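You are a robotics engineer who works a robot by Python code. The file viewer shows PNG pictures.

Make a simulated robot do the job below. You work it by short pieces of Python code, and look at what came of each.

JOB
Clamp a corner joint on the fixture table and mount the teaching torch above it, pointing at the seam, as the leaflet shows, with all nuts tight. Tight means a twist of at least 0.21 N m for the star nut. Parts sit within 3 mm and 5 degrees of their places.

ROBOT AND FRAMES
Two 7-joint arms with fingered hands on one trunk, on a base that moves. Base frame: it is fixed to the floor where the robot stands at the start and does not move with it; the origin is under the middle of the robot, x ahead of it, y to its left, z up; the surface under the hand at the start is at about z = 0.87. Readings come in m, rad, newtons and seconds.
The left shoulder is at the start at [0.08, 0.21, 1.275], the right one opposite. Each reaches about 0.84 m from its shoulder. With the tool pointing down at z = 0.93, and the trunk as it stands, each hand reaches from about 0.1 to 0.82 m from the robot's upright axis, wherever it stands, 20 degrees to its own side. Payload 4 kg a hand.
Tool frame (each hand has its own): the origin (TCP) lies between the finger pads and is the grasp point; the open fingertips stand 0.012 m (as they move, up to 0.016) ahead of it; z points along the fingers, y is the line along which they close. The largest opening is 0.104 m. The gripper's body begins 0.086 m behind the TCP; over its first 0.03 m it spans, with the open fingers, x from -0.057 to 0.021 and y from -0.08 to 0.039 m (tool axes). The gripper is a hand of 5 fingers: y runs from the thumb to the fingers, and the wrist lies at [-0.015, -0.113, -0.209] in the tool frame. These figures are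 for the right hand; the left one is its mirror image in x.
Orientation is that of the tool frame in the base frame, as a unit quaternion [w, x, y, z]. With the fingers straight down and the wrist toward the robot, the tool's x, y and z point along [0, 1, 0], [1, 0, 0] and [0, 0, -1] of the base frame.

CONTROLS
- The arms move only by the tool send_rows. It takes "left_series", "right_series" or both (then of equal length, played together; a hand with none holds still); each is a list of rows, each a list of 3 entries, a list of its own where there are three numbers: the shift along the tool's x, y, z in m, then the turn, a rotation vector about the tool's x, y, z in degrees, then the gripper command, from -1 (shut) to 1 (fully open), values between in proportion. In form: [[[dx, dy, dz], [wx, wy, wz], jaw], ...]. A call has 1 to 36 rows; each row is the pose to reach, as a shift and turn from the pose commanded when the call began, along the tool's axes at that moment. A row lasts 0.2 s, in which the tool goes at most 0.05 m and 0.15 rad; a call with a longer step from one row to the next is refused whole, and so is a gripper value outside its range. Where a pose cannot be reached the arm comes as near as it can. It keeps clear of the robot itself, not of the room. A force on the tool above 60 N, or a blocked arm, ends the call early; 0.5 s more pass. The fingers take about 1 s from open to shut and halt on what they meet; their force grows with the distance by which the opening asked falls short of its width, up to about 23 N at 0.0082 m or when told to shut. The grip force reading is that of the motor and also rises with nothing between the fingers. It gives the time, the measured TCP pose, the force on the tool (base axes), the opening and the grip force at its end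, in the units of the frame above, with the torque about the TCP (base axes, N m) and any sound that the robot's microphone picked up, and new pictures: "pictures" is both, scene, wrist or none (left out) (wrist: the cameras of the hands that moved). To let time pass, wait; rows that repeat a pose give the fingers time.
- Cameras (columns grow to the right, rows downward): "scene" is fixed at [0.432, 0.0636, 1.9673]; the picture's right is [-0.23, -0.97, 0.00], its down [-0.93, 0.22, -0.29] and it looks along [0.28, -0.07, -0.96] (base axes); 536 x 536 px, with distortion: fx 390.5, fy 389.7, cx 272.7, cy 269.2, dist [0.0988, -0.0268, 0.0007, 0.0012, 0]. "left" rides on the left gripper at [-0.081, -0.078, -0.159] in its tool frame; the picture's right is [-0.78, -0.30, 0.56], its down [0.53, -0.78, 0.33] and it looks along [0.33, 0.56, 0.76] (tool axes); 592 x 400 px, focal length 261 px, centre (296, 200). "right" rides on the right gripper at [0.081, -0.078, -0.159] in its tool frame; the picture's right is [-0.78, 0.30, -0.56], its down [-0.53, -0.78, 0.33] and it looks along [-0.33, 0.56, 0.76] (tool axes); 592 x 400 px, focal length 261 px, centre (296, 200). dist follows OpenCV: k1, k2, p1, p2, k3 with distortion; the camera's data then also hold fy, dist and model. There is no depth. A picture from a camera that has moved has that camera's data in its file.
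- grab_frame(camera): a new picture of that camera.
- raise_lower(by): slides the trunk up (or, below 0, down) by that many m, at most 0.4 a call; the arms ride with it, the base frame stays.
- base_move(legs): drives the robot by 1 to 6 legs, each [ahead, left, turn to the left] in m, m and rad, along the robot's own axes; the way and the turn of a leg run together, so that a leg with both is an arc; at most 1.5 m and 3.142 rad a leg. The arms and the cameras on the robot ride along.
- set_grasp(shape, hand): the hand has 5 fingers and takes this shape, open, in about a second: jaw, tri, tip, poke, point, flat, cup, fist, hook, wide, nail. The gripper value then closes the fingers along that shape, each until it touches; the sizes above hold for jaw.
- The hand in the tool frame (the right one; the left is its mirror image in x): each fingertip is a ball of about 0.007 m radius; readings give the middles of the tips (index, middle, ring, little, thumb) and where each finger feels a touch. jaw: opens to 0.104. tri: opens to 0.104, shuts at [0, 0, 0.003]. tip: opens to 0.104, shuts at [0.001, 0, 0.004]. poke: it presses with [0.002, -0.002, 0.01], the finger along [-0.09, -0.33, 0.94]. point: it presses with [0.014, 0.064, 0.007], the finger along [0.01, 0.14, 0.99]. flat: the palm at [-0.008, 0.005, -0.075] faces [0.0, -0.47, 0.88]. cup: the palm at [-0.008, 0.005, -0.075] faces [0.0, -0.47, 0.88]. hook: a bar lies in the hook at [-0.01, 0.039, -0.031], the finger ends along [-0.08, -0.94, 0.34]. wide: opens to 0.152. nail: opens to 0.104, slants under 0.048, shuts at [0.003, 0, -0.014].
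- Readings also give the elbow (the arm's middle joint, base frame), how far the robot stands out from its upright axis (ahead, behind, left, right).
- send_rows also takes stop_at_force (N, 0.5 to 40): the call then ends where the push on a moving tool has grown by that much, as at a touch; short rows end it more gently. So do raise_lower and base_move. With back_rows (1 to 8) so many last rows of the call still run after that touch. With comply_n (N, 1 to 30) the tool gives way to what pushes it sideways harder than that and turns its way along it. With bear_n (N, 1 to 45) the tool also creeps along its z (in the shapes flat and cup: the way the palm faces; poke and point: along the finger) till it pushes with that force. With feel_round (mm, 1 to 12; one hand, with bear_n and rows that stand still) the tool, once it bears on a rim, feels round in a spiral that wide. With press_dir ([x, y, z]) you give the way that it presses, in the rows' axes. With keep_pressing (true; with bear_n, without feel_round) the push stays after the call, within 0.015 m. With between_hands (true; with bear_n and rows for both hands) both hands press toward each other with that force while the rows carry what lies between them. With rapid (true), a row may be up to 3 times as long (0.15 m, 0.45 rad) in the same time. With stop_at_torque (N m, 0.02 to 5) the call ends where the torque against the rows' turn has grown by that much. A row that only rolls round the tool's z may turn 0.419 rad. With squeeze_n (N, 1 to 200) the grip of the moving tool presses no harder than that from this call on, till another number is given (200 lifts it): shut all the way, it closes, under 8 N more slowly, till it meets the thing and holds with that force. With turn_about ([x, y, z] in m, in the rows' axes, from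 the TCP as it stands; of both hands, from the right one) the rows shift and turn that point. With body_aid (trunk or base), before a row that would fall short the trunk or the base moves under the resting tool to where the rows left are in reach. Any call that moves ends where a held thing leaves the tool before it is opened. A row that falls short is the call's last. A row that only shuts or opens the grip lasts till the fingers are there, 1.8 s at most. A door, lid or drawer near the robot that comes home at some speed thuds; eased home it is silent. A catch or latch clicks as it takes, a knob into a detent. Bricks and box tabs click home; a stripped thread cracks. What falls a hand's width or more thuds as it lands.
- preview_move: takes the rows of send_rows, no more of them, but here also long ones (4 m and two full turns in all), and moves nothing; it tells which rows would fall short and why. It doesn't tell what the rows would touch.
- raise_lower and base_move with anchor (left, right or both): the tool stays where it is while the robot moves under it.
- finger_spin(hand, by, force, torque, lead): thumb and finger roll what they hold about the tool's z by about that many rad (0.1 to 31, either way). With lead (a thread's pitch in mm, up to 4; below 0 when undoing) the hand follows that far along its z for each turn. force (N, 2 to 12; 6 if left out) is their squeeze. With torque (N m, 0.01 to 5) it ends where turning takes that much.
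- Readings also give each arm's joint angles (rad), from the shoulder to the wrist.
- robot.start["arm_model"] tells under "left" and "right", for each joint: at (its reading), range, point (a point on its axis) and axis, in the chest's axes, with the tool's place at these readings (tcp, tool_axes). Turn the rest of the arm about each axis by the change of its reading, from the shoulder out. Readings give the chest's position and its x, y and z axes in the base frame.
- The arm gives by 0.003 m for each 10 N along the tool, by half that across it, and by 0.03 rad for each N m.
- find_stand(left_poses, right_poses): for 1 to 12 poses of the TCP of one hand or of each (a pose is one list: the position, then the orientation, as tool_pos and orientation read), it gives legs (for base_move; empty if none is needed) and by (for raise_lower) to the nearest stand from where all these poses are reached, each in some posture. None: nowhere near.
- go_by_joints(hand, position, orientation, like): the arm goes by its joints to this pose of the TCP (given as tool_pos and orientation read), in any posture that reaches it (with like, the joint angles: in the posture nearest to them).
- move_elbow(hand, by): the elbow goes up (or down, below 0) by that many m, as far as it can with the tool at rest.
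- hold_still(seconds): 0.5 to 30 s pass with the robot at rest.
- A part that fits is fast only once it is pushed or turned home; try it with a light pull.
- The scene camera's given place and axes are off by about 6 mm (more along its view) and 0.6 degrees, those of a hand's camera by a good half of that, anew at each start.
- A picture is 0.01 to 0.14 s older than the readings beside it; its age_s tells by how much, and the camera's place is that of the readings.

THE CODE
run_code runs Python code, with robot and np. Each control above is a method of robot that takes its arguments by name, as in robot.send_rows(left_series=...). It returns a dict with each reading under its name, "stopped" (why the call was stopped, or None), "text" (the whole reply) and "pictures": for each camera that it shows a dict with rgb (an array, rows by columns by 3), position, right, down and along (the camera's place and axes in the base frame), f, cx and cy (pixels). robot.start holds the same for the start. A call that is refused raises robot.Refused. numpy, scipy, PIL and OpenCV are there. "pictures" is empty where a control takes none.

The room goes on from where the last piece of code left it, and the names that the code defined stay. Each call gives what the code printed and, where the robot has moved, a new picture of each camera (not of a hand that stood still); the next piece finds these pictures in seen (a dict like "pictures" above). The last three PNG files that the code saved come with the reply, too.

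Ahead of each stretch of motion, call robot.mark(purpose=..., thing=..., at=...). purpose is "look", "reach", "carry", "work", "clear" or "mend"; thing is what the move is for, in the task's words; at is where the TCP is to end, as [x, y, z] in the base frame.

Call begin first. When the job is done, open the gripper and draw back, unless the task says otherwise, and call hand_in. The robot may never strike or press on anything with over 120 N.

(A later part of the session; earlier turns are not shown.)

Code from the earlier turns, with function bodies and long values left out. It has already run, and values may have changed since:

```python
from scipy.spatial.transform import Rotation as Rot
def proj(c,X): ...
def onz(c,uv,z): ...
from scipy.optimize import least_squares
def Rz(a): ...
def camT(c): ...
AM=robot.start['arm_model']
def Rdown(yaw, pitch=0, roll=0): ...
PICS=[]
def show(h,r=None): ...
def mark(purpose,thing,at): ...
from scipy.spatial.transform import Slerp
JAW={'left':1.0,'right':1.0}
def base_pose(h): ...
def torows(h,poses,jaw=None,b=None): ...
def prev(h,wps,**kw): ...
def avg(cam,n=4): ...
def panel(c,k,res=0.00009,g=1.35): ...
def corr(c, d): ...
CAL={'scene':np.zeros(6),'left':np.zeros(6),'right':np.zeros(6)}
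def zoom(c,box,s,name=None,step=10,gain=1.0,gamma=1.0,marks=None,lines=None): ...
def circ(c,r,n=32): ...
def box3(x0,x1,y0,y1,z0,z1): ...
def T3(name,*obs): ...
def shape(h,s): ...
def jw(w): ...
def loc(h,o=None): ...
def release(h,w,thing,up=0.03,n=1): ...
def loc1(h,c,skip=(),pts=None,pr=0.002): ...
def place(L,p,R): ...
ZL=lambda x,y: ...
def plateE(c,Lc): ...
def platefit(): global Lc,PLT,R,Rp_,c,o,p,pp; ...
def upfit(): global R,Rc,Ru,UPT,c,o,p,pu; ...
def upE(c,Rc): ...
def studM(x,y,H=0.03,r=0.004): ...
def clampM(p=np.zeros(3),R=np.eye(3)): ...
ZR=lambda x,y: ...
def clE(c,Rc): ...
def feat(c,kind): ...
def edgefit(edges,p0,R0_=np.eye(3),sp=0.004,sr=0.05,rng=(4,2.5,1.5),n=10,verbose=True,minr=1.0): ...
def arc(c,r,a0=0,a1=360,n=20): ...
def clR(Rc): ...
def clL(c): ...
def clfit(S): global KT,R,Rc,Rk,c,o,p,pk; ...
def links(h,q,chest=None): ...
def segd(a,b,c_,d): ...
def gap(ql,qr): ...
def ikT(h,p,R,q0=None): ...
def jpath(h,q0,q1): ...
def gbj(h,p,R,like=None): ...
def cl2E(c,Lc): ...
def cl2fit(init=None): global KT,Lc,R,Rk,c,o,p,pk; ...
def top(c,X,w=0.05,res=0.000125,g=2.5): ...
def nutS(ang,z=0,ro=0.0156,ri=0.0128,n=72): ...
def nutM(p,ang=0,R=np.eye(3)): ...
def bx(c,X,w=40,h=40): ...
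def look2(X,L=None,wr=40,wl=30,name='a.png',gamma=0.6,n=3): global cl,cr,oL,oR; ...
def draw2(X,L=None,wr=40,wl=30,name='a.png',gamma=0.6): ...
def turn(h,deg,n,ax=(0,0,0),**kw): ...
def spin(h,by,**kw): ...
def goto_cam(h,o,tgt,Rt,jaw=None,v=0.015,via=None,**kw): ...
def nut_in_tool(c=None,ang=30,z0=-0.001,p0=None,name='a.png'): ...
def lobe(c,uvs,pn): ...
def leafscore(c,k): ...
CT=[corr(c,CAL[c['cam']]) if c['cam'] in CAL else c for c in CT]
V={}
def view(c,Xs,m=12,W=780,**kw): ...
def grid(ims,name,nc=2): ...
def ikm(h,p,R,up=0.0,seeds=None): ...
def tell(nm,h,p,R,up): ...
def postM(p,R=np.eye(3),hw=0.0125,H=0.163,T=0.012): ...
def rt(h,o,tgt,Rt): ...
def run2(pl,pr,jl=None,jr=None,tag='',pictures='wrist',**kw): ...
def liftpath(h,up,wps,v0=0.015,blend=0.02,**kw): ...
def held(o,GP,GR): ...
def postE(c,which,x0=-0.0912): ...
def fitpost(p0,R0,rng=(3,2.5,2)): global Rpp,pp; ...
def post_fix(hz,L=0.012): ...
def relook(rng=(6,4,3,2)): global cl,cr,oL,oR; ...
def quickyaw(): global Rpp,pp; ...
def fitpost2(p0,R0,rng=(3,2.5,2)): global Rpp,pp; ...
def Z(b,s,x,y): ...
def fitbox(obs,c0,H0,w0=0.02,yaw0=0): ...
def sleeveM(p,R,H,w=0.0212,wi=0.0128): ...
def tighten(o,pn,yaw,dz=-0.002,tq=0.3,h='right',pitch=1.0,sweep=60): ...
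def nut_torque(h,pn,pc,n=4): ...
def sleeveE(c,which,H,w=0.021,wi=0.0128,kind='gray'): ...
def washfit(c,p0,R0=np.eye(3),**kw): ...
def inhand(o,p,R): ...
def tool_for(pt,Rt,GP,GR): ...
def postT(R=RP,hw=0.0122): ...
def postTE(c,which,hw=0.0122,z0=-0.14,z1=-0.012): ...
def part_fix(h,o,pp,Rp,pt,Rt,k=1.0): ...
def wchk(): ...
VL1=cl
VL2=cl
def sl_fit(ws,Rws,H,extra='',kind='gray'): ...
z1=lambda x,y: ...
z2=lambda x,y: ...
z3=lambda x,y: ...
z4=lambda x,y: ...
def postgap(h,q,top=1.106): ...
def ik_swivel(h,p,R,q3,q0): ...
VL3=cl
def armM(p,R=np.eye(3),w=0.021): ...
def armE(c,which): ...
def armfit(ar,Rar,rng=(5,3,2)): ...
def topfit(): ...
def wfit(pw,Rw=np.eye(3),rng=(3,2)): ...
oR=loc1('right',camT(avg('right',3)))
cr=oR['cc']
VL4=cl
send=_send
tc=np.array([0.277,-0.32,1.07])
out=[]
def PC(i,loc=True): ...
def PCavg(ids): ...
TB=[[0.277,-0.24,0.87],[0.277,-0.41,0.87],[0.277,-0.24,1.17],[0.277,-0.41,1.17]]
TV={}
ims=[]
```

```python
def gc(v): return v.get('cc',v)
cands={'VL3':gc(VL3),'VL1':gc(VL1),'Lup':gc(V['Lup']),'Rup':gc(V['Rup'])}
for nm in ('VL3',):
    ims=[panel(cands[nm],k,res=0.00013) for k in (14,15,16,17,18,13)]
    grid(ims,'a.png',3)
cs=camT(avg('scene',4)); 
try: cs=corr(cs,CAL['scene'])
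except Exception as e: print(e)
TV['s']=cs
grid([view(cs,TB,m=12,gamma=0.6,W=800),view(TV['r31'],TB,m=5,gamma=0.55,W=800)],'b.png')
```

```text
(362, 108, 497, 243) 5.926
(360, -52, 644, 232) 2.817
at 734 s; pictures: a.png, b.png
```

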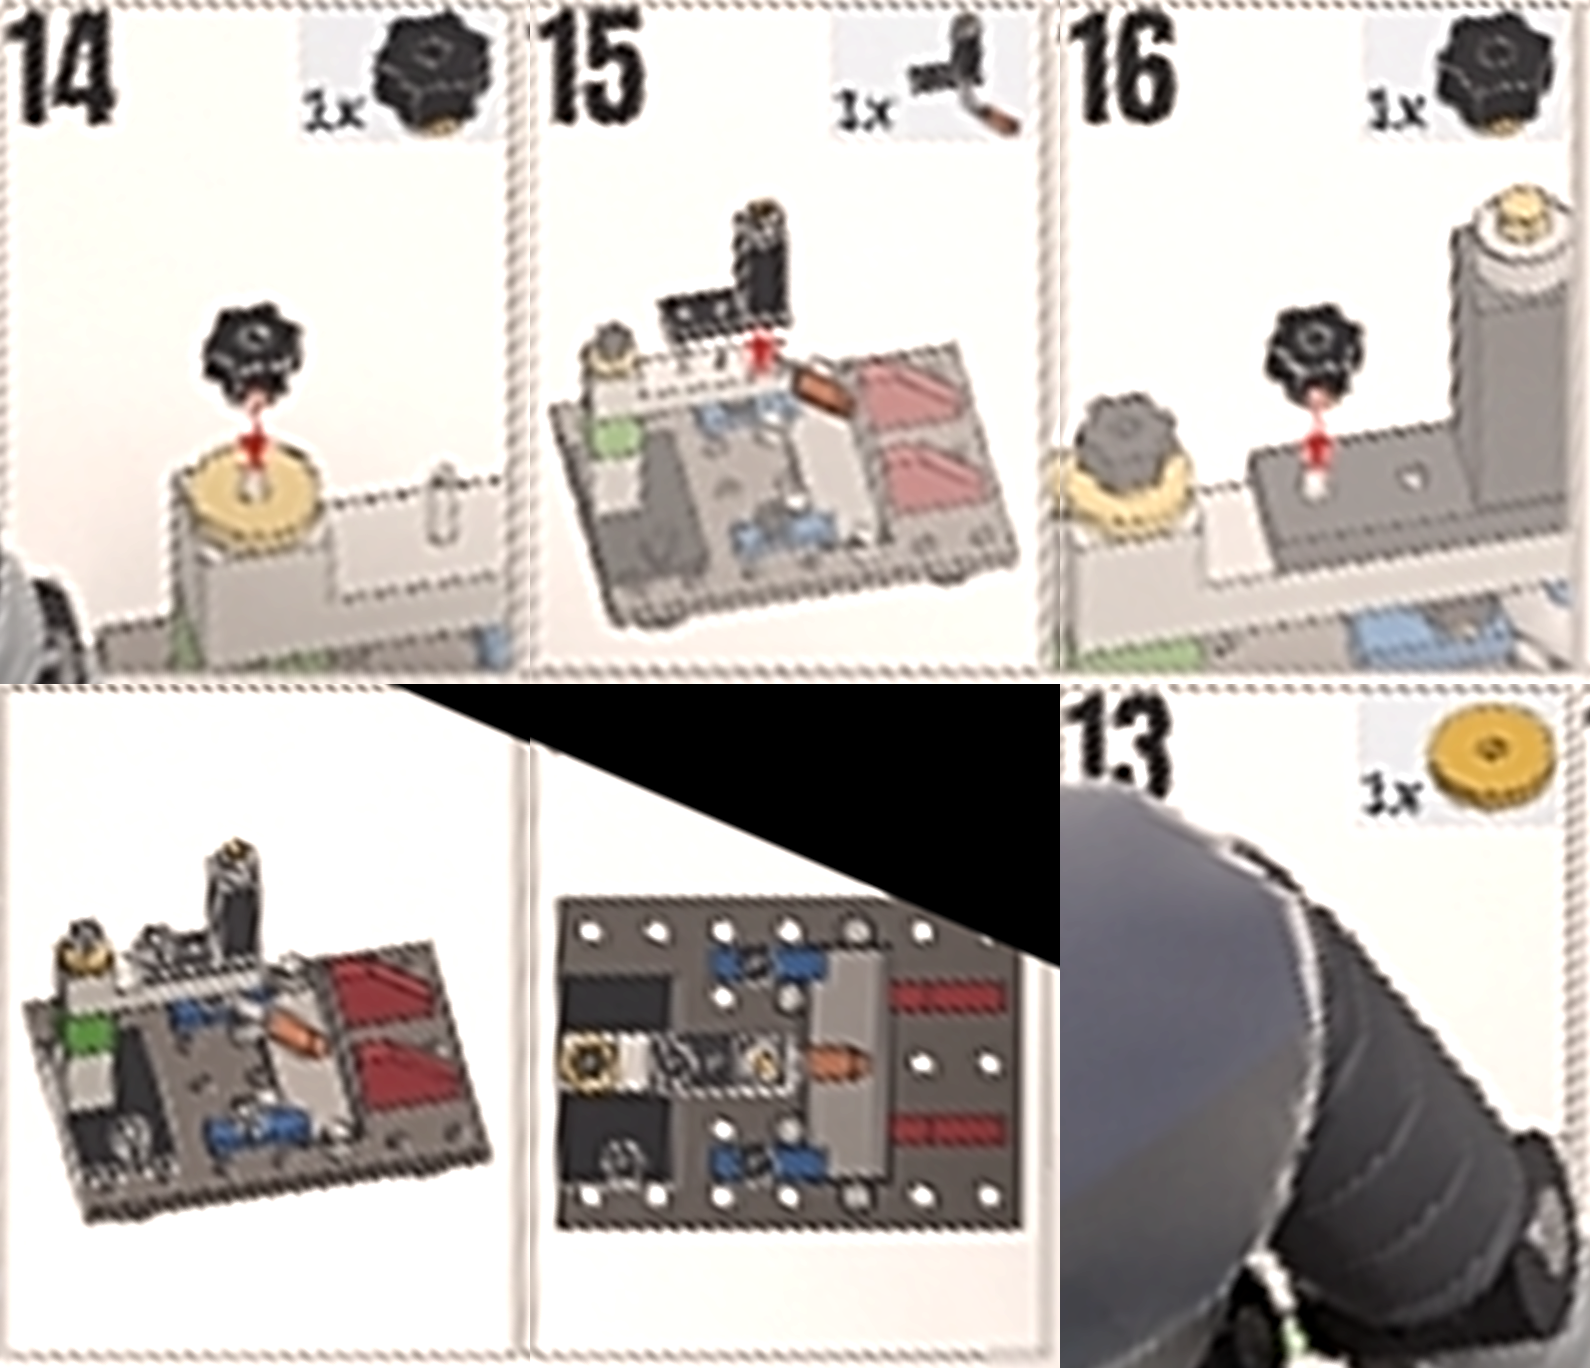

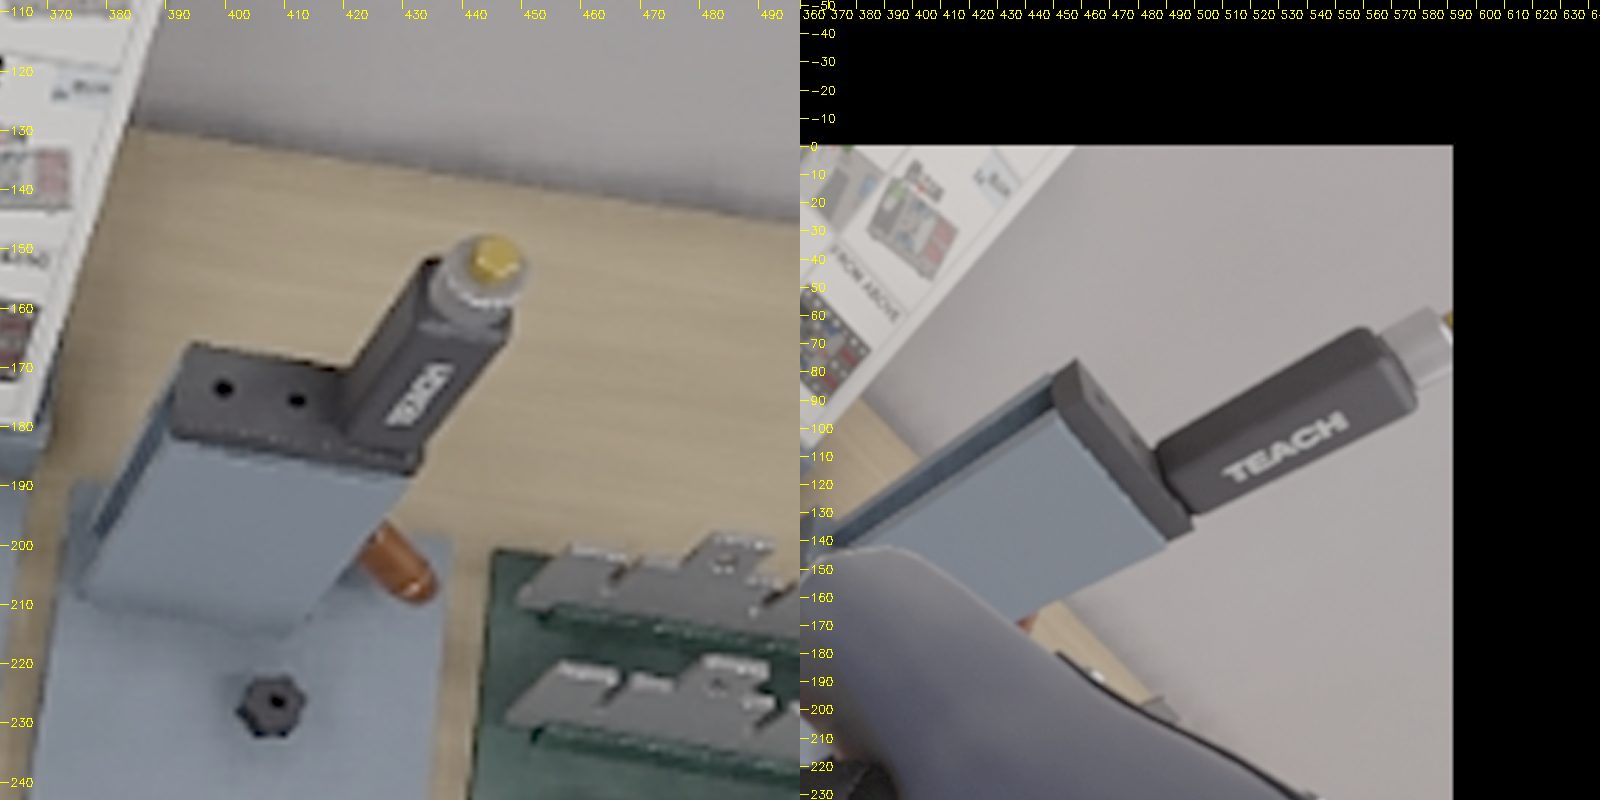

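```python
s_=TV['s']; l4=gc(VL4); l1=gc(VL1); r24=TV['r24']; l66=TV['l66']; r31=TV['r31']
tA=T3('A top',(s_,(394.2,165.9)),(l4,(472.5,84.0)),(l1,(469.4,32.8)),(r24,(465.2,117.7)),(l66,(69.1,219.5)))
tB=T3('B top',(s_,(391.4,179.4)),(l4,(487.3,93.4)),(l1,(485,44.1)))
tC=T3('C top',(s_,(433.5,184.3)),(l4,(519.5,87.1)),(l1,(526.2,48.2)),(r24,(513.7,187)),(l66,(101.9,153.5)))
T3('A bot',(l1,(464.6,40.4)),(r24,(454.4,122)))
T3('B bot',(l1,(480.2,51.4)),(l66,(93.2,208.2)))
T3('C bot',(l1,(520.6,56)),(r24,(503.3,190.9)),(l66,(111.4,157.6)))
h1=T3('h1',(s_,(399.6,173.5)),(l4,(485.3,87.3)),(l1,(484.5,38.5)),(r24,(475.2,135)),(l66,(79,202.7)))
h2=T3('h2',(s_,(412.1,175.5)),(l4,(495.8,85.8)),(l1,(496.9,40.1)),(r24,(489.5,152.3)),(l66,(85.9,186)))
T3('brass',(s_,(445.9,151.2)),(l4,(550.5,24)))
# nozzle seen from the nut D pick
print([ (i,PICS[i]['cam'],np.round(camT(PICS[i])['position'],2)) for i in range(262,280)])
```

```text
A top [ 0.2968 -0.2466  1.0382] [[0.1, 0.1], [0.2, -0.3], [0.0, 0.3], [-0.3, -0.0], [-0.3, 0.4]]
B top [ 0.2561 -0.2444  1.0376] [[0.1, 0.2], [-0.7, 0.2], [0.7, -0.5]]
C top [ 0.2581 -0.3514  1.039 ] [[0.4, 1.1], [-0.2, 0.1], [-0.4, -0.4], [0.8, -0.7], [-0.4, 0.7]]
A bot [ 0.2938 -0.2422  1.0276] [[-0.0, 0.1], [0.1, -0.0]]
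B bot [ 0.2588 -0.2478  1.0257] [[0.3, -0.5], [0.7, 0.2]]
C bot [ 0.2557 -0.3508  1.0263] [[0.0, -0.0], [-0.0, 0.5], [-0.3, 0.2]]
h1 [ 0.2765 -0.2625  1.0391] [[0.0, 0.0], [0.1, -0.1], [0.2, -0.1], [-0.2, 0.2], [-0.1, 0.3]]
h2 [ 0.2762 -0.2951  1.039 ] [[0.2, 0.2], [-0.1, -0.0], [0.5, 0.3], [-0.5, -1.0], [-0.2, 0.0]]
brass [ 0.2764 -0.3303  1.156 ] [[-0.0, -0.0], [0.0, 0.0]]
[(262, 'left', array([-0.06,  0.35,  1.28])), (263, 'right', array([-0.04, -0.34,  1.05])), (264, 'right', array([-0.04, -0.34,  1.05])), (265, 'right', array([-0.04, -0.34,  1.05])), (266, 'left', array([-0.06,  0.35,  1.28])), (267, 'right', array([-0.11,  0.14,  1.29])), (268, 'right', array([-0.11,  0.14,  1.29])), (269, 'left', array([-0.06,  0.35,  1.28])), (270, 'right', array([-0.11,  0.14,  1.27])), (271, 'right', array([-0.11,  0.14,  1.27])), (272, 'left', array([-0.06,  0.35,  1.28])), (273, 'right', array([-0.11,  0.19,  1.27])), (274, 'left', array([-0.06,  0.35,  1.28])), (275, 'right', array([-0.11,  0.16,  1.27])), (276, 'right', array([-0.08,  0.23,  1.27])), (277, 'right', array([-0.07,  0.24,  1.27])), (278, 'right', array([-0.07,  0.24,  1.27])), (279, 'left', array([-0.06,  0.35,  1.28]))]
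at 734 s; pictures: none, as the robot has not moved
```

```python
def cyl(a,b,r,n=20):
    a=np.array(a,float);b=np.array(b,float); d=(b-a)/np.linalg.norm(b-a); e1=np.cross(d,[1,0,0]); 
    if np.linalg.norm(e1)<1e-6: e1=np.array([0,1.,0])
    e1/=np.linalg.norm(e1); e2=np.cross(d,e1); t=np.linspace(0,2*np.pi,n+1)
    C=r*(np.cos(t)[:,None]*e1+np.sin(t)[:,None]*e2)
    return [a+C,b+C]+[np.array([a+C[k],b+C[k]]) for k in range(0,n,n//4)]
TP=dict(hw=0.0172,hy=-0.068,hz=0.086,tip=(-0.142,-0.148),th=0.0127)
def torchM(p,R=np.eye(3),noz=True):
    hw,hy,hz=TP['hw'],TP['hy'],TP['hz']
    L=box3(-0.02,0.02,-0.089,0.017,-TP['th'],0)+[circ([0,0,0],0.0045),circ([0,-0.032,0],0.0045)]
    L+=box3(-hw,hw,hy-hw,hy+hw,0,hz)+[circ([0,hy,hz+0.019],0.015),circ([0,hy,hz+0.031],0.008)]
    if noz:
        ty,tz=TP['tip']; d=np.array([0,-1,-1])/2**.5; t=np.array([0,ty,tz])
        L+=cyl(t-d*0.055,t-d*0.005,0.011)+[np.array([[0,hy,-0.0127],t-d*((hy-ty)*2**.5),t])]
    return place(L,np.array(p),R)
TQ=np.array([0.2764,-0.2627,1.039])
TV['r264']=PC(264)
c=TV['r264']
print('tip R',onz(c,(380,125),0.89))
ims=[view(c,[[0.277,-0.33,0.87],[0.277,-0.42,0.87],[0.277,-0.35,0.97]],m=15,gamma=0.6,lines=torchM(TQ)),view(s_,TB,m=0,gamma=0.6,lines=torchM(TQ)),view(l4,TB,m=0,gamma=0.6,lines=torchM(TQ)),view(r31,TB,m=-20,gamma=0.6,lines=torchM(TQ))]
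grid(ims,'a.png')
```

```text
loc1 n=0 [ 0.0627 -0.4002  0.889 ] [15.06  1.05  0.04] d [0. 0. 0. 0. 0. 0.]
tip R [ 0.279  -0.4074  0.89  ]
(299, 18, 436, 155) 5.693
(374, 120, 485, 231) 7.027
(437, 10, 581, 154) 5.417
(385, -27, 619, 207) 3.333
at 734 s; pictures: a.png
```

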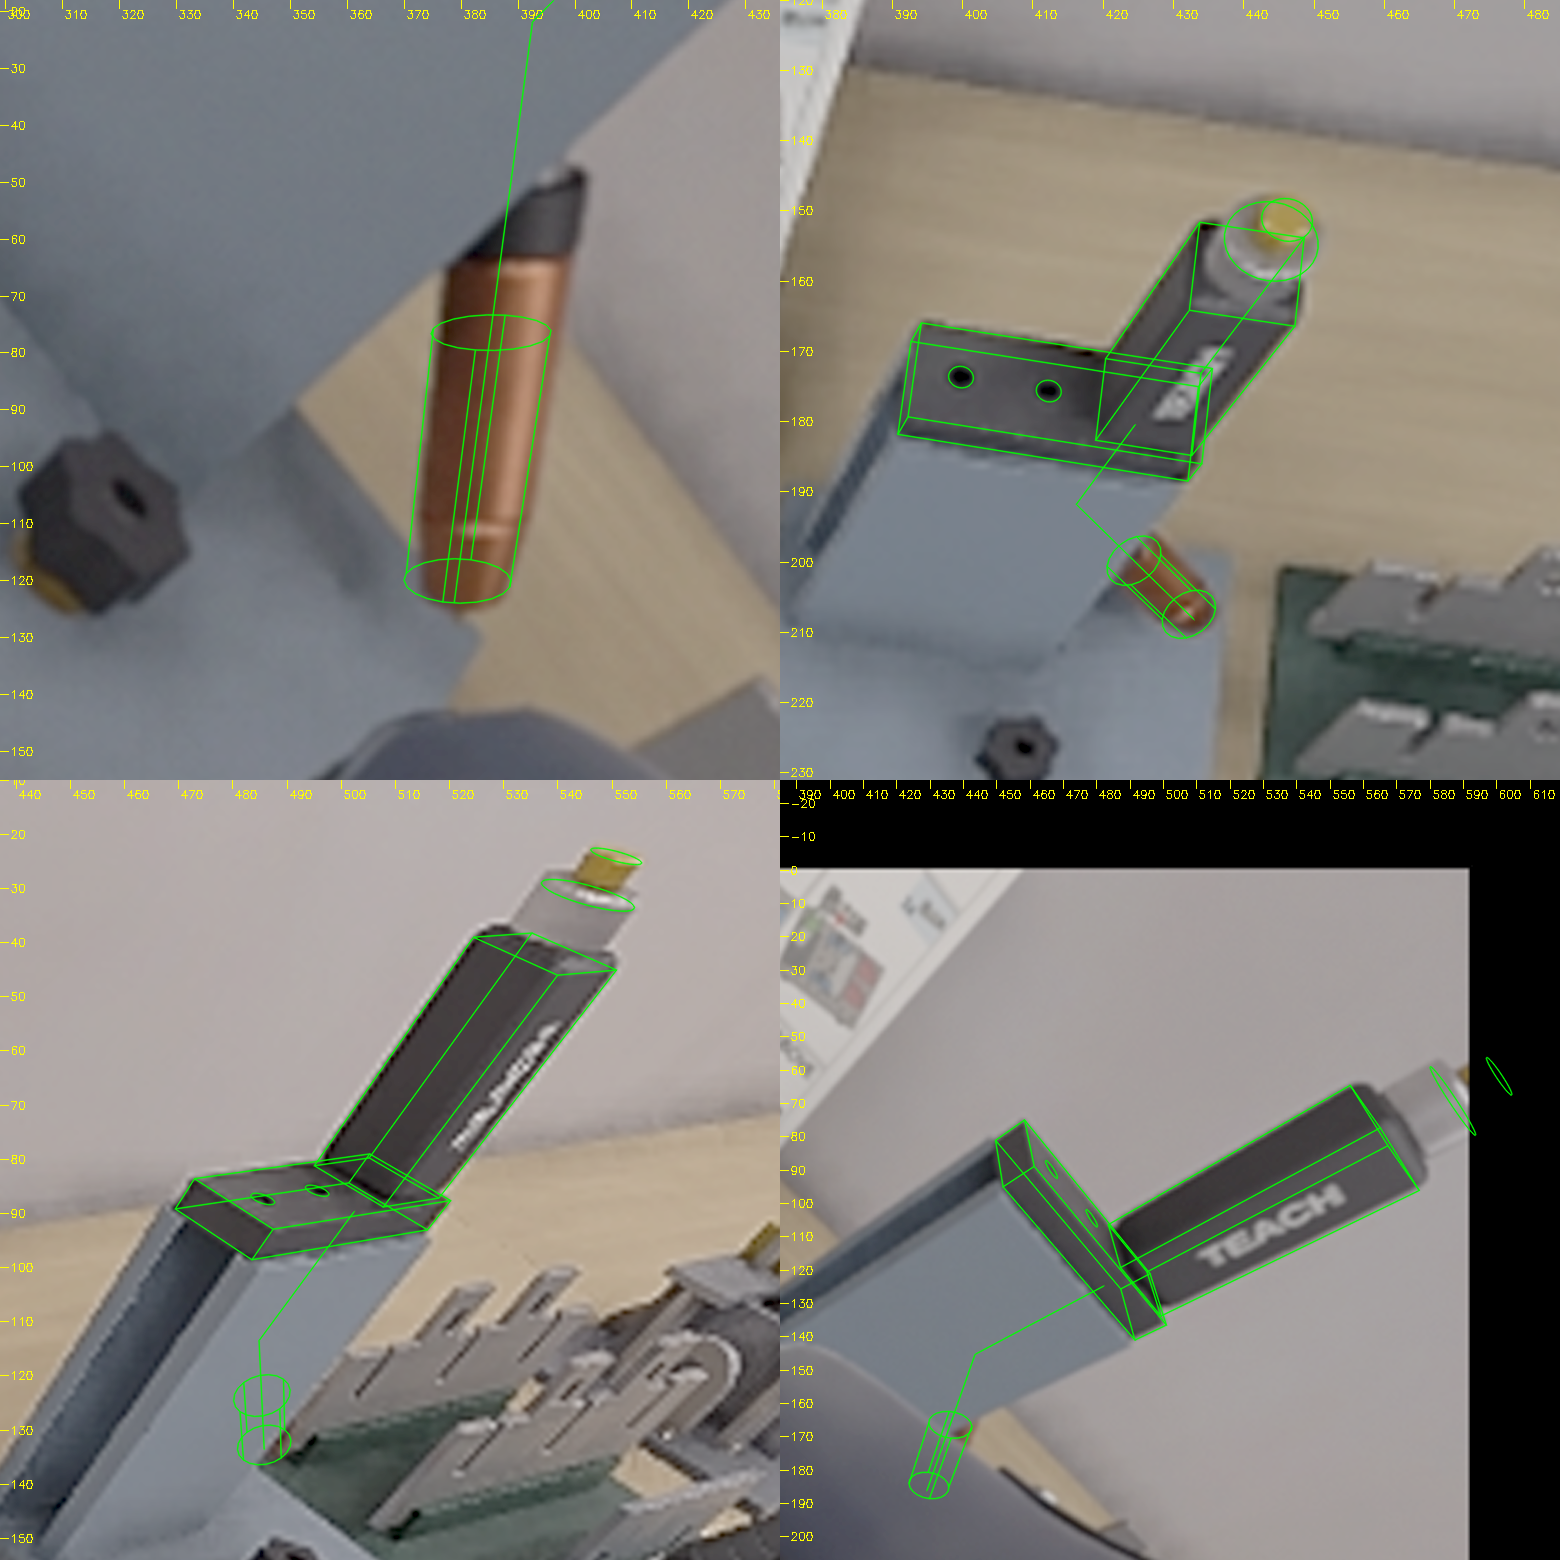

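```python
TP['tip']=(-0.144,-0.148); TP['hz']=0.088
TD=np.array([0.002,0.0872,1.0695])
def Rside(phi,sgn):  # closing along y; tool z tilted to +x by phi
    z=np.array([np.sin(np.radians(phi)),0,-np.cos(np.radians(phi))]); y=np.array([0,sgn,0.]); return np.c_[np.cross(y,z),y,z]
opts={'top':(Rdown(0,0,0),0.065),'top90':(Rdown(90,0,0),0.065)}
for phi in (40,55,70,85):
    opts['pron%d'%phi]=(Rside(phi,1),0.033); opts['shake%d'%phi]=(Rside(phi,-1),0.06)
for k,(R,dz) in opts.items():
    g=np.array([0,-0.068,dz])
    tell(k+' src','right',TQ+g,R,0.0); tell(k+' out','right',TQ+g+[0,-0.04,0.07],R,0.0); tell(k+' dst','right',TD+g,R,0.0)
print(AM['right']['range'])
```

```text
top src                up 0.00 [ 0.42  1.19 -0.56  0.68  0.59 -1.14 -0.09] 0.0 0.0 elbow [-0.13 -0.33  1.23] margin 0.64
top out                up 0.00 [ 0.46  1.35 -0.52  0.59  0.65 -1.23 -0.17] 0.0 0.0 elbow [-0.12 -0.35  1.28] margin 0.56
top dst                up 0.00 [-1.12  0.69  0.55  1.82 -0.68 -1.74  0.21] 0.0 0.0 elbow [-0.3  -0.05  1.12] margin 0.26
top90 src              up 0.00 [ 0.68  1.27 -1.    0.81  1.5  -1.47 -1.52] 0.104 0.273 elbow [-0.16 -0.4   1.26] margin 0.54
top90 out              up 0.00 [ 0.86  1.34 -1.07  1.08  1.58 -1.47 -1.39] 0.137 0.363 elbow [-0.2  -0.44  1.28] margin 0.54
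top90 dst              up 0.00 [ 0.4   1.15 -1.16  1.53  1.47 -1.39 -0.58] 0.0 0.0 elbow [-0.13 -0.33  1.23] margin 0.62
pron40 src             up 0.00 [ 0.48  1.22 -0.41  0.32  1.28 -1.27 -2.34] 0.0 0.0 elbow [-0.13 -0.35  1.24] margin 0.29
pron40 out             up 0.00 [ 0.51  1.4  -0.38  0.2   1.27 -1.37 -2.35] 0.0 0.001 elbow [-0.12 -0.36  1.29] margin 0.16
pron40 dst             up 0.00 [ 0.63  0.75 -1.41  2.01  0.58 -1.11 -0.66] 0.0 0.0 elbow [-0.22 -0.35  1.14] margin 0.56
shake40 src            up 0.00 [-0.33  0.99  0.79  0.97 -1.17 -0.98  1.63] 0.0 0.0 elbow [-0.15 -0.12  1.18] margin 0.93
shake40 out            up 0.00 [-0.26  1.11  0.78  1.02 -1.12 -1.06  1.43] 0.0 0.0 elbow [-0.12 -0.13  1.21] margin 0.95
shake40 dst            up 0.00 [-1.47  0.77  0.74  1.47 -1.48 -1.78  2.1 ] 0.0 0.0 elbow [-0.36 -0.01  1.13] margin 0.23
pron55 src             up 0.00 [ 0.57  1.   -0.4   0.61  1.38 -1.15 -2.5 ] 0.0 0.0 elbow [-0.17 -0.35  1.18] margin 0.50
pron55 out             up 0.00 [ 0.63  1.15 -0.43  0.58  1.42 -1.26 -2.43] 0.0 0.0 elbow [-0.16 -0.38  1.22] margin 0.55
pron55 dst             up 0.00 [-0.28  0.05 -0.24  2.08  0.25 -1.06 -1.39] 0.0 0.0 elbow [-0.37 -0.22  1.06] margin 0.49
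shake55 src            up 0.00 [-0.2   0.73  0.4   1.1  -0.94 -0.89  1.93] 0.0 0.0 elbow [-0.19 -0.17  1.12] margin 1.06
shake55 out            up 0.00 [-0.32  0.94  0.8   1.18 -1.   -0.83  1.55] 0.0 0.0 elbow [-0.15 -0.12  1.17] margin 1.14
shake55 dst            up 0.00 [-1.39  0.56  0.46  1.5  -1.41 -1.8   2.37] 0.0 0.0 elbow [-0.35 -0.07  1.09] margin 0.20
pron70 src             up 0.00 [ 0.57  0.86 -0.27  0.69  1.48 -1.09 -2.82] 0.0 0.0 elbow [-0.19 -0.33  1.15] margin 0.18
pron70 out             up 0.00 [ 0.8   1.07 -0.82  0.72 -1.22  1.02  0.43] 0.0 0.0 elbow [-0.2  -0.41  1.2 ] margin 0.68
pron70 dst             up 0.00 [-0.62 -0.13  0.05  2.06  0.17 -0.64 -1.51] 0.0 0.0 elbow [-0.42 -0.24  1.06] margin 0.50
shake70 src            up 0.00 [-0.46  0.73  0.91  1.11 -1.37 -0.47  2.21] 0.0 0.0 elbow [-0.21 -0.11  1.13] margin 0.79
shake70 out            up 0.00 [-0.47  0.93  1.13  1.23 -1.09 -0.42  1.63] 0.0 0.0 elbow [-0.17 -0.09  1.17] margin 1.20
shake70 dst            up 0.00 [-1.25  0.42  0.18  1.47 -1.42 -1.8   2.67] 0.0 0.0 elbow [-0.34 -0.11  1.08] margin 0.21
pron85 src             up 0.00 [ 0.76  0.89 -0.94  0.62 -0.76  0.92 -0.2 ] 0.0 0.0 elbow [-0.22 -0.38  1.16] margin 0.58
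pron85 out             up 0.00 [ 0.77  0.94 -0.65  0.7  -1.12  1.03  0.05] 0.0 0.0 elbow [-0.21 -0.38  1.17] margin 0.66
pron85 dst             up 0.00 [-0.93 -0.26  0.25  1.96 -0.13 -0.21 -1.32] 0.0 0.0 elbow [-0.43 -0.28  1.07] margin 0.61
shake85 src            up 0.00 [-0.58  0.94  1.54  1.   -0.45  0.27  0.99] 0.0 0.0 elbow [-0.18 -0.06  1.18] margin 0.97
shake85 out            up 0.00 [-0.54  0.99  1.43  1.17 -0.54  0.04  1.08] 0.0 0.0 elbow [-0.17 -0.07  1.19] margin 1.14
shake85 dst            up 0.00 [-1.05  0.35 -0.11  1.36 -1.49 -1.81  2.96] 0.0 0.0 elbow [-0.33 -0.14  1.07] margin 0.04
[[-1.8675, 1.8675], [-1.15192, 2.16421], [-2.56563, 2.56563], [0.03491, 2.56563], [-2.86234, 2.86234], [-2.00713, 2.00713], [-3.00197, 3.00197]]
at 734 s; pictures: none, as the robot has not moved
```

```python
RT=Rside(52,1); GT=np.array([-0.008,-0.068,0.034])
G=TQ+GT; pre=G-0.06*RT[:,2]
p0,R0b=base_pose('right')
def slerp(A,B,t): return Slerp([0,1],Rot.from_matrix(np.array([A,B])))(t).as_matrix()
wps=[(p0+[0,0,0.035],R0b),(np.array([0.03,0.03,1.17]),slerp(R0b,RT,0.25)),(np.array([0.15,-0.26,1.15]),slerp(R0b,RT,0.85)),(pre,RT)]
prev('right',wps)
prev('right',wps+[(G,RT),(G+[0,-0.035,0.07],RT)])
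for nm,p in (('pre',pre),('G',G),('out',G+[0,-0.035,0.07]),('dst hov',TD+GT+[0,-0.03,0.05]),('dst',TD+GT)): tell(nm,'right',p,RT,0.0)
```

```text
19 every row is in reach
right fingertips at the last pose, as now bent (base frame): [[0.817, -0.4, 1.106], [0.771, -0.415, 1.145], [0.773, -0.418, 1.163], [0.774, -0.421, 1.176], [0.79, -0.454, 1.107]]
22 every row is in reach
right fingertips at the last pose, as now bent (base frame): [[0.844, -0.452, 1.139], [0.799, -0.467, 1.178], [0.801, -0.47, 1.196], [0.802, -0.473, 1.209], [0.818, -0.506, 1.14]]
pre                    up 0.00 [ 0.8   0.94 -0.67  1.    1.44 -1.21 -2.21] 0.0 0.0 elbow [-0.22 -0.39  1.17] margin 0.80
G                      up 0.00 [ 0.59  1.01 -0.45  0.64  1.38 -1.18 -2.42] 0.0 0.0 elbow [-0.17 -0.35  1.19] margin 0.58
out                    up 0.00 [ 0.65  1.15 -0.48  0.63  1.41 -1.28 -2.35] 0.0 0.0 elbow [-0.16 -0.38  1.22] margin 0.59
dst hov                up 0.00 [-0.09  0.19 -0.33  2.21  0.35 -1.36 -1.33] 0.0 0.0 elbow [-0.33 -0.21  1.06] margin 0.36
dst                    up 0.00 [-0.28  0.07 -0.24  2.1   0.25 -1.13 -1.35] 0.0 0.0 elbow [-0.37 -0.21  1.06] margin 0.47
at 734 s; pictures: scene
```

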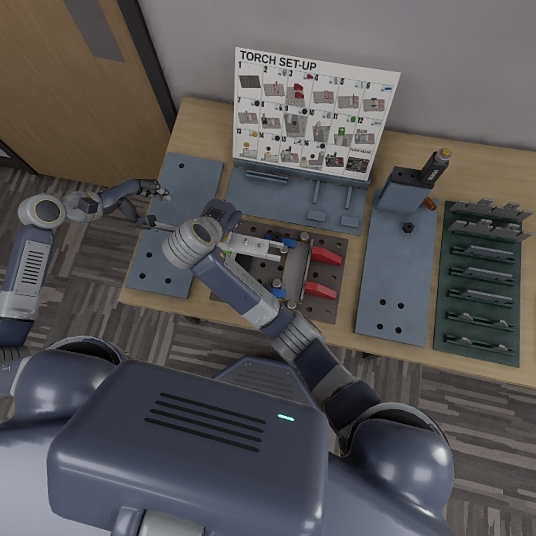

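```python
chain=wps+[(G,RT),(G+[0,-0.035,0.07],RT),(G+[-0.08,-0.035,0.11],RT),(np.array([0.08,-0.2,1.19]),RT),(TD+GT+[0,-0.05,0.07],RT),(TD+GT+[0,0,0.035],RT),(TD+GT,RT)]
r=robot.preview_move(right_series=torows('right',chain)); print(r['text'])
for q3 in (-0.3,-0.8,-1.2,-1.5):
    print(q3,ik_swivel('right',TD+GT+[0,-0.03,0.05],RT,q3,np.array([0.3,0.5,q3,2.2,0.5,-1.2,-1.0])))
```

```text
every row is in reach
right fingertips at the last pose, as now bent (base frame): [[0.761, 0.014, 1.101], [0.715, -0.001, 1.139], [0.717, -0.004, 1.157], [0.718, -0.007, 1.17], [0.734, -0.04, 1.101]]
-0.3 (array([-0.1146,  0.1932, -0.3   ,  2.2071,  0.3504, -1.3594, -1.3366]), np.float64(1.7017985282921033e-10))
-0.8 (array([ 0.3369,  0.2559, -0.8   ,  2.2071,  0.3835, -1.3173, -1.2242]), np.float64(8.755935417160586e-10))
-1.2 (array([ 0.6548,  0.4221, -1.2   ,  2.2071,  0.4281, -1.24  , -1.0369]), np.float64(2.736290296003382e-13))
-1.5 (array([ 0.7938,  0.773 , -1.5   ,  2.2071,  0.4694, -1.0826, -0.6845]), np.float64(2.645888624487063e-09))
at 734 s; pictures: scene
```

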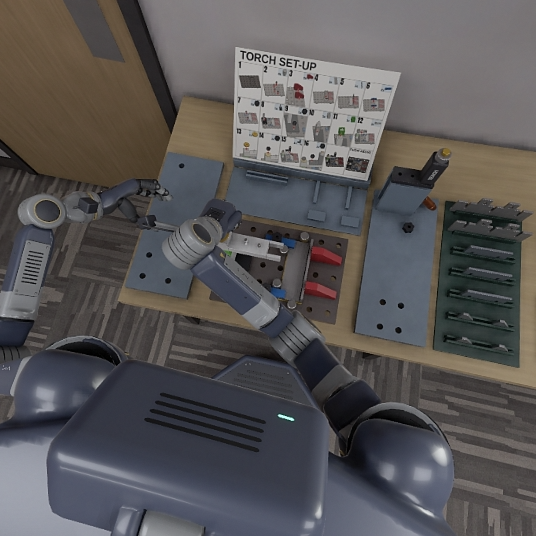

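```python
mark('reach','teaching torch',G)
ps=liftpath('right',0.03,wps[1:],v0=0.018,blend=0.03)
n=len(ps); j0=JAW['right']
js=[j0 if k<4 else j0+(1-j0)*min(1,(k-3)/(n-6)) for k in range(n)]
r=send('right',ps,js)
shape('right','jaw')
look2(TQ+[0,-0.05,0.02],torchM(TQ),wr=120,wl=60)
```

```text
t739.0 right p [ 0.2164 -0.3332  1.1071] ypr [ 89.4   0.1 -52. ] F [ 0.3 -0.5  0.4] M [-0.02 -0.03  0.02] w 0.1023 gf 0.1 q [ 0.56  0.82 -0.13  1.06  1.06 -1.42 -2.25] stop: None
    right joints allow a turn about the tool's z of: [1.745, -3.665]
    meas-cmd mm [-4.8 -2.5 -2.8]  fk-cmd [-7.8 -1.2  0.8]
jaw 0.1012 [[0.0049, 0.0548, 0.0039], [-0.0102, 0.0532, 0.005], [-0.0278, 0.0502, 0.0016], [-0.0436, 0.0476, -0.0135], [-0.0002, -0.0593, 0.0015]]
  loc1 n=0 [ 0.2159 -0.3331  1.1053] [ 89.36  -0.05 -51.85] d [0. 0. 0. 0. 0. 0.]
  loc1 n=10 [0.0205 0.293  1.1093] [ -5.24   2.21 -42.  ] d [-0.1  1.6  0.   0.   0.4  0.1]
at 740 s; pictures: scene, right, a.png
```

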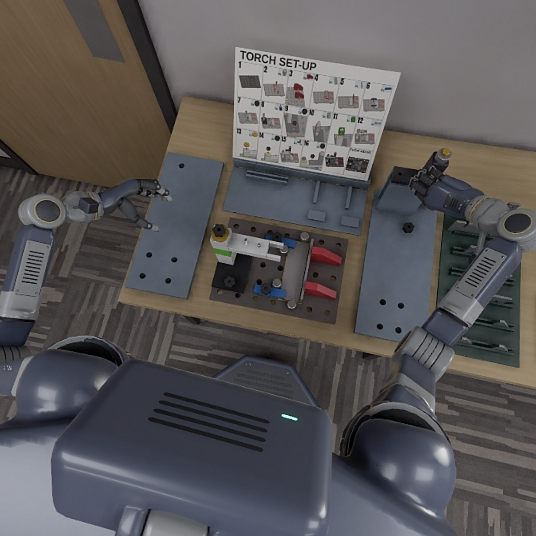

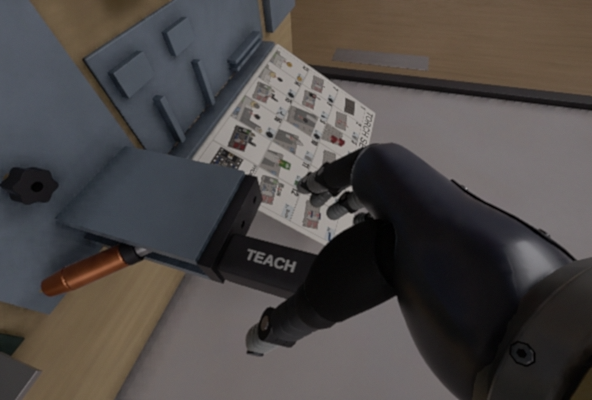

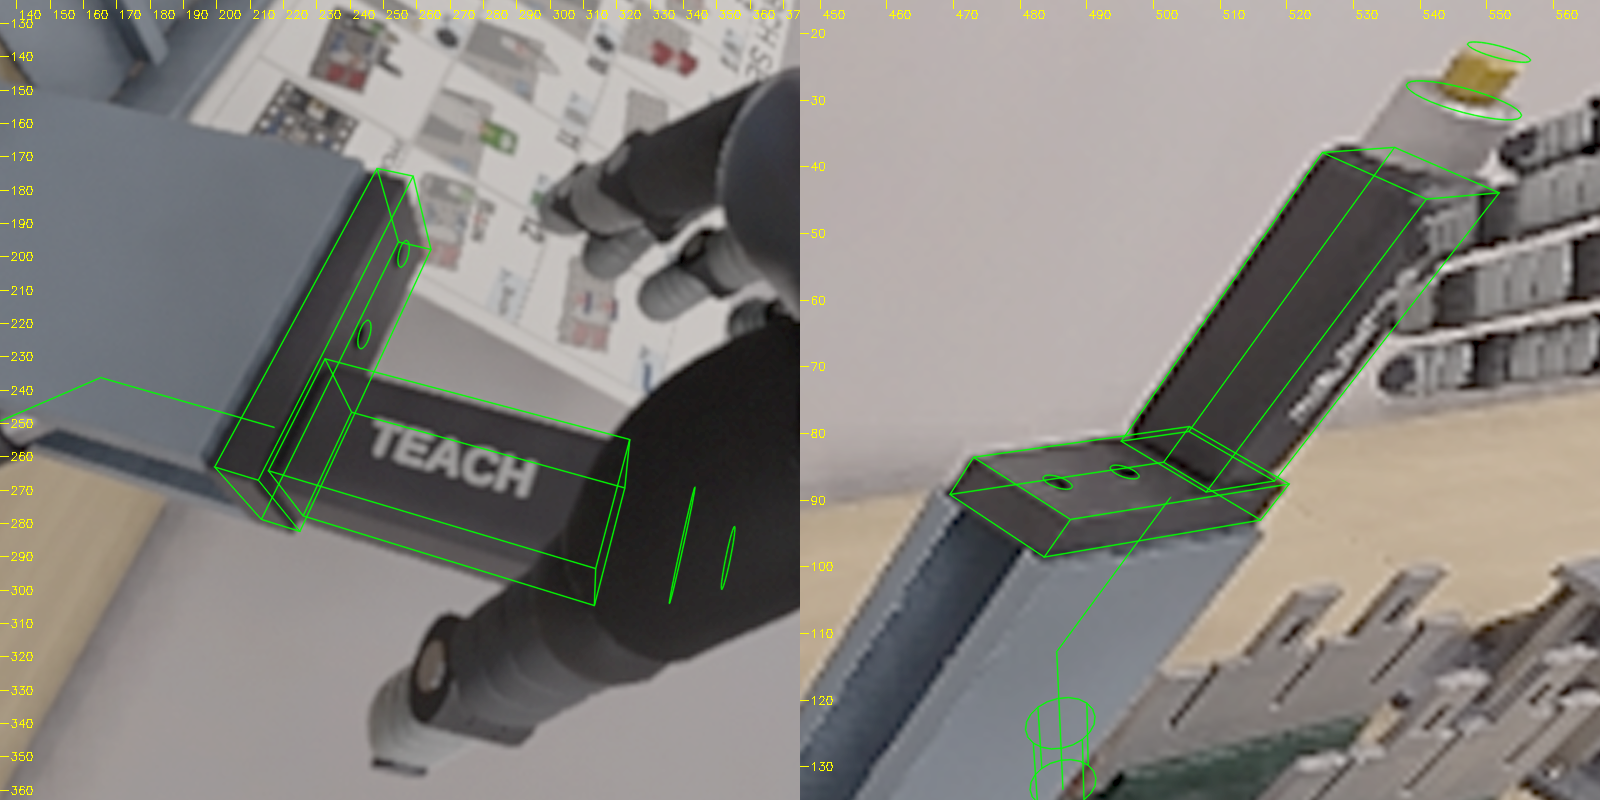

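```python
TV['pre']=cr
grid([zoom(cr,(200,160,280,240),10,gamma=0.5),zoom(cr,(185,220,265,300),10,gamma=0.5),zoom(cr,(30,215,170,315),800/140,gamma=0.6)[:571],zoom(cr,(0,150,80,207.1),10,gamma=0.5)[:571]][:2],'a.png')
zoom(cr,(0,150,170,315),7,'b.png',gamma=0.6,lines=torchM(TQ)+nutM(np.array([0.2044,-0.3419,0.8925]),-12));
```

```text
at 740 s; pictures: a.png, b.png
```

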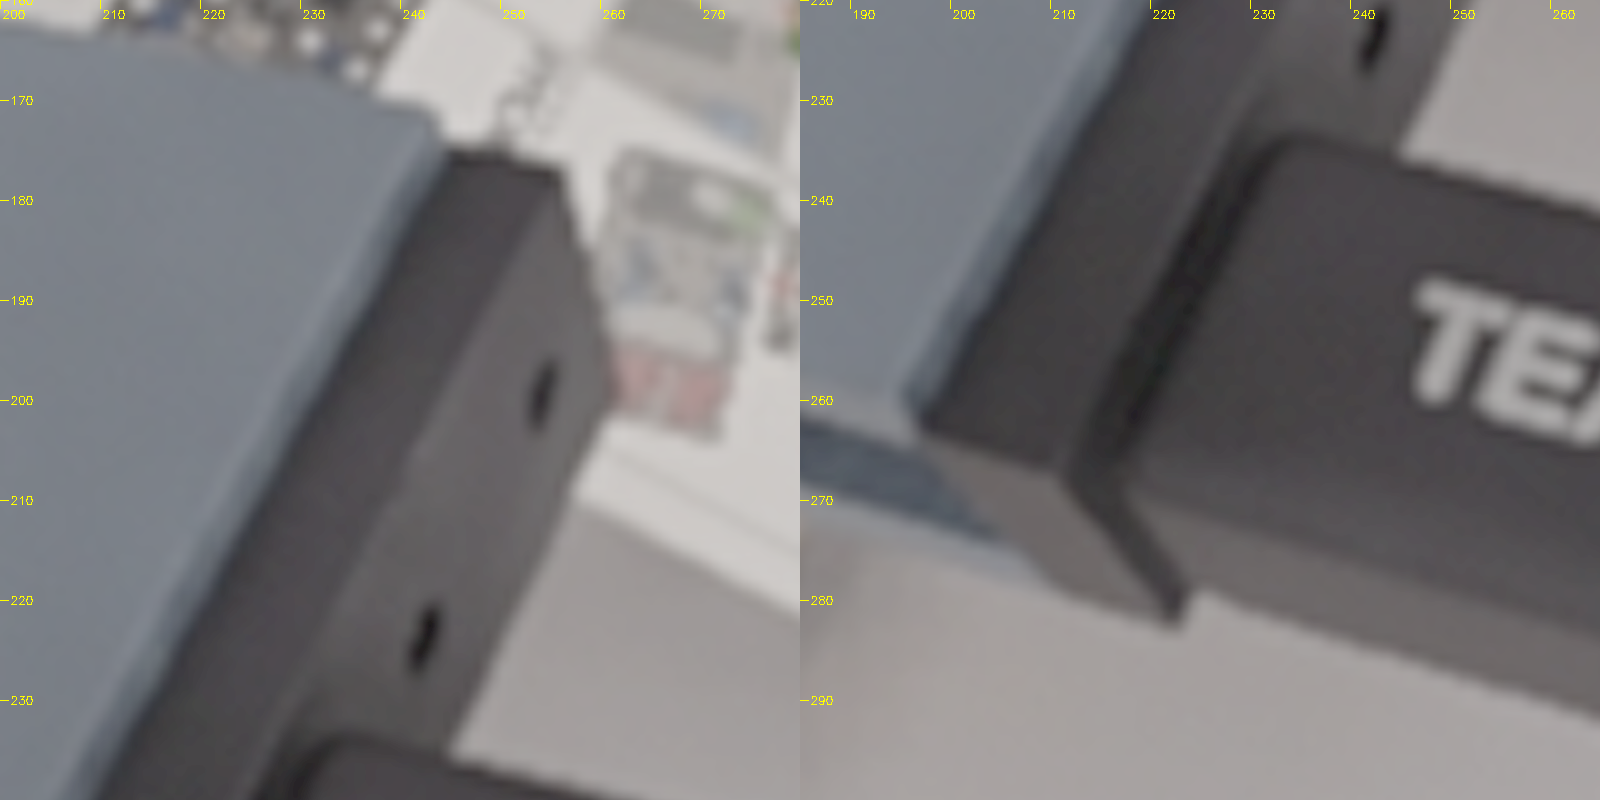

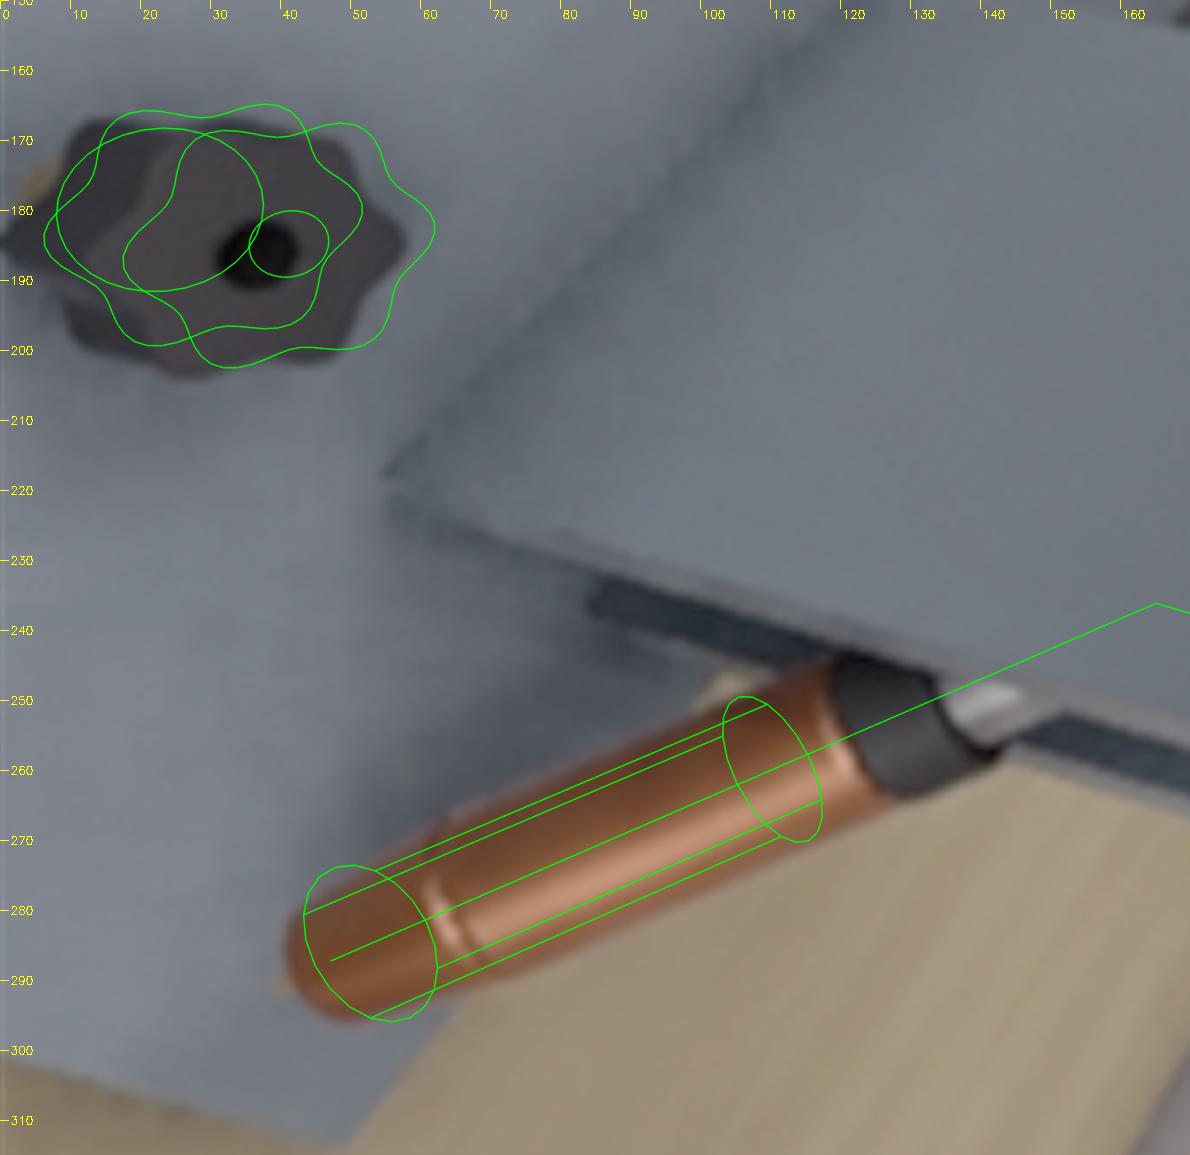

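```python
OB=[(s_,'A1',(394.2,165.9),1),(l4,'A1',(472.5,84.0),1),(l1,'A1',(469.4,32.8),1),(r24,'A1',(465.2,117.7),1),(l66,'A1',(69.1,219.5),1),
(l4,'B1',(487.3,93.4),1),(l1,'B1',(485,44.1),1),(l4,'C1',(519.5,87.1),1),(l1,'C1',(526.2,48.2),1),(r24,'C1',(513.7,187),1),(l66,'C1',(101.9,153.5),1),
(l1,'A0',(464.6,40.4),1),(r24,'A0',(454.4,122),1),(l1,'B0',(480.2,51.4),1),(l66,'B0',(93.2,208.2),1),(r24,'C0',(503.3,190.9),1),(l66,'C0',(111.4,157.6),1),
(s_,'h1',(399.6,173.5),.4),(l4,'h1',(485.3,87.3),.4),(l1,'h1',(484.5,38.5),.5),(r24,'h1',(475.2,135),.5),(l66,'h1',(79,202.7),.5),
(s_,'h2',(412.1,175.5),.4),(l4,'h2',(495.8,85.8),.4),(l1,'h2',(496.9,40.1),.5),(r24,'h2',(489.5,152.3),.7),(l66,'h2',(85.9,186),.5)]
OP=[('B1',(256.3,177.0)),('A1',(261.6,199.3)),('B0',(245,174.7)),('C1',(211,267.5)),('C0',(197.2,262.7)),('D1',(223,283.2)),('D0',(210.5,279)),('h1',(254.1,199.6)),('h2',(242.5,224))]
def tpts(w,y0,y1,th,hy):
    d={'h1':(0,0,0),'h2':(0,hy,0)}
    for k,(x,y) in dict(A=(w,y1),B=(-w,y1),C=(-w,y0),D=(w,y0)).items(): d[k+'1']=(x,y,0); d[k+'0']=(x,y,-th)
    return {k:np.array(v,float) for k,v in d.items()}
nE=np.array([0.2044,-0.3419,0.8925])
def res(x):
    d=tpts(*x[:5]); p=x[5:8]; R=Rz(x[8]); c=corr(TV['pre'],x[9:15])
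    return np.concatenate([(proj(cc,p+R@d[k])-uv)/w for cc,k,uv,w in OB]+[(proj(c,p+R@d[k])-uv)/0.5 for k,uv in OP]+[(proj(c,nE)-[36.7,186.4])/1.5,x[9:12]/0.003,x[12:15]/0.005])
s=least_squares(res,np.r_[0.02,-0.089,0.017,0.0127,-0.032,TQ,0,np.zeros(6)],x_scale=0.001); print(s.x[:5],s.x[5:8],np.degrees(s.x[8]),s.x[9:]*1000); print(np.round(s.fun[len(OB)*2:]*0.5,1))
TD_=tpts(*s.x[:5]); TQ2=s.x[5:8]; RQ=Rz(s.x[8]); cpre=corr(TV['pre'],s.x[9:15])
o=dict(oR); o['cc']=cpre; print(loc('right',o))
```

```text
[ 0.0197 -0.0883  0.0162  0.0131 -0.0323] [ 0.2767 -0.2627  1.0389] -0.6001914041056556 [ 0.3727 -0.4672  0.8062 -0.1596 -5.5368 -4.5196]
[ 0.3  0.1  0.4 -0.3  0.4  0.  -0.4 -0.4 -0.3  0.4 -0.1 -0.4  0.4  0.1 -0.1  0.2 -0.4  0.3  0.1  0.   0.1 -0.1  0.1 -0.  -0.6 -0.5]
(array([ 0.2163, -0.3319,  1.1062]), array([[-0.6163,  0.0108,  0.7874],
       [ 0.0115,  0.9999, -0.0048],
       [-0.7874,  0.0061, -0.6164]]))
at 740 s; pictures: none, as the robot has not moved
```

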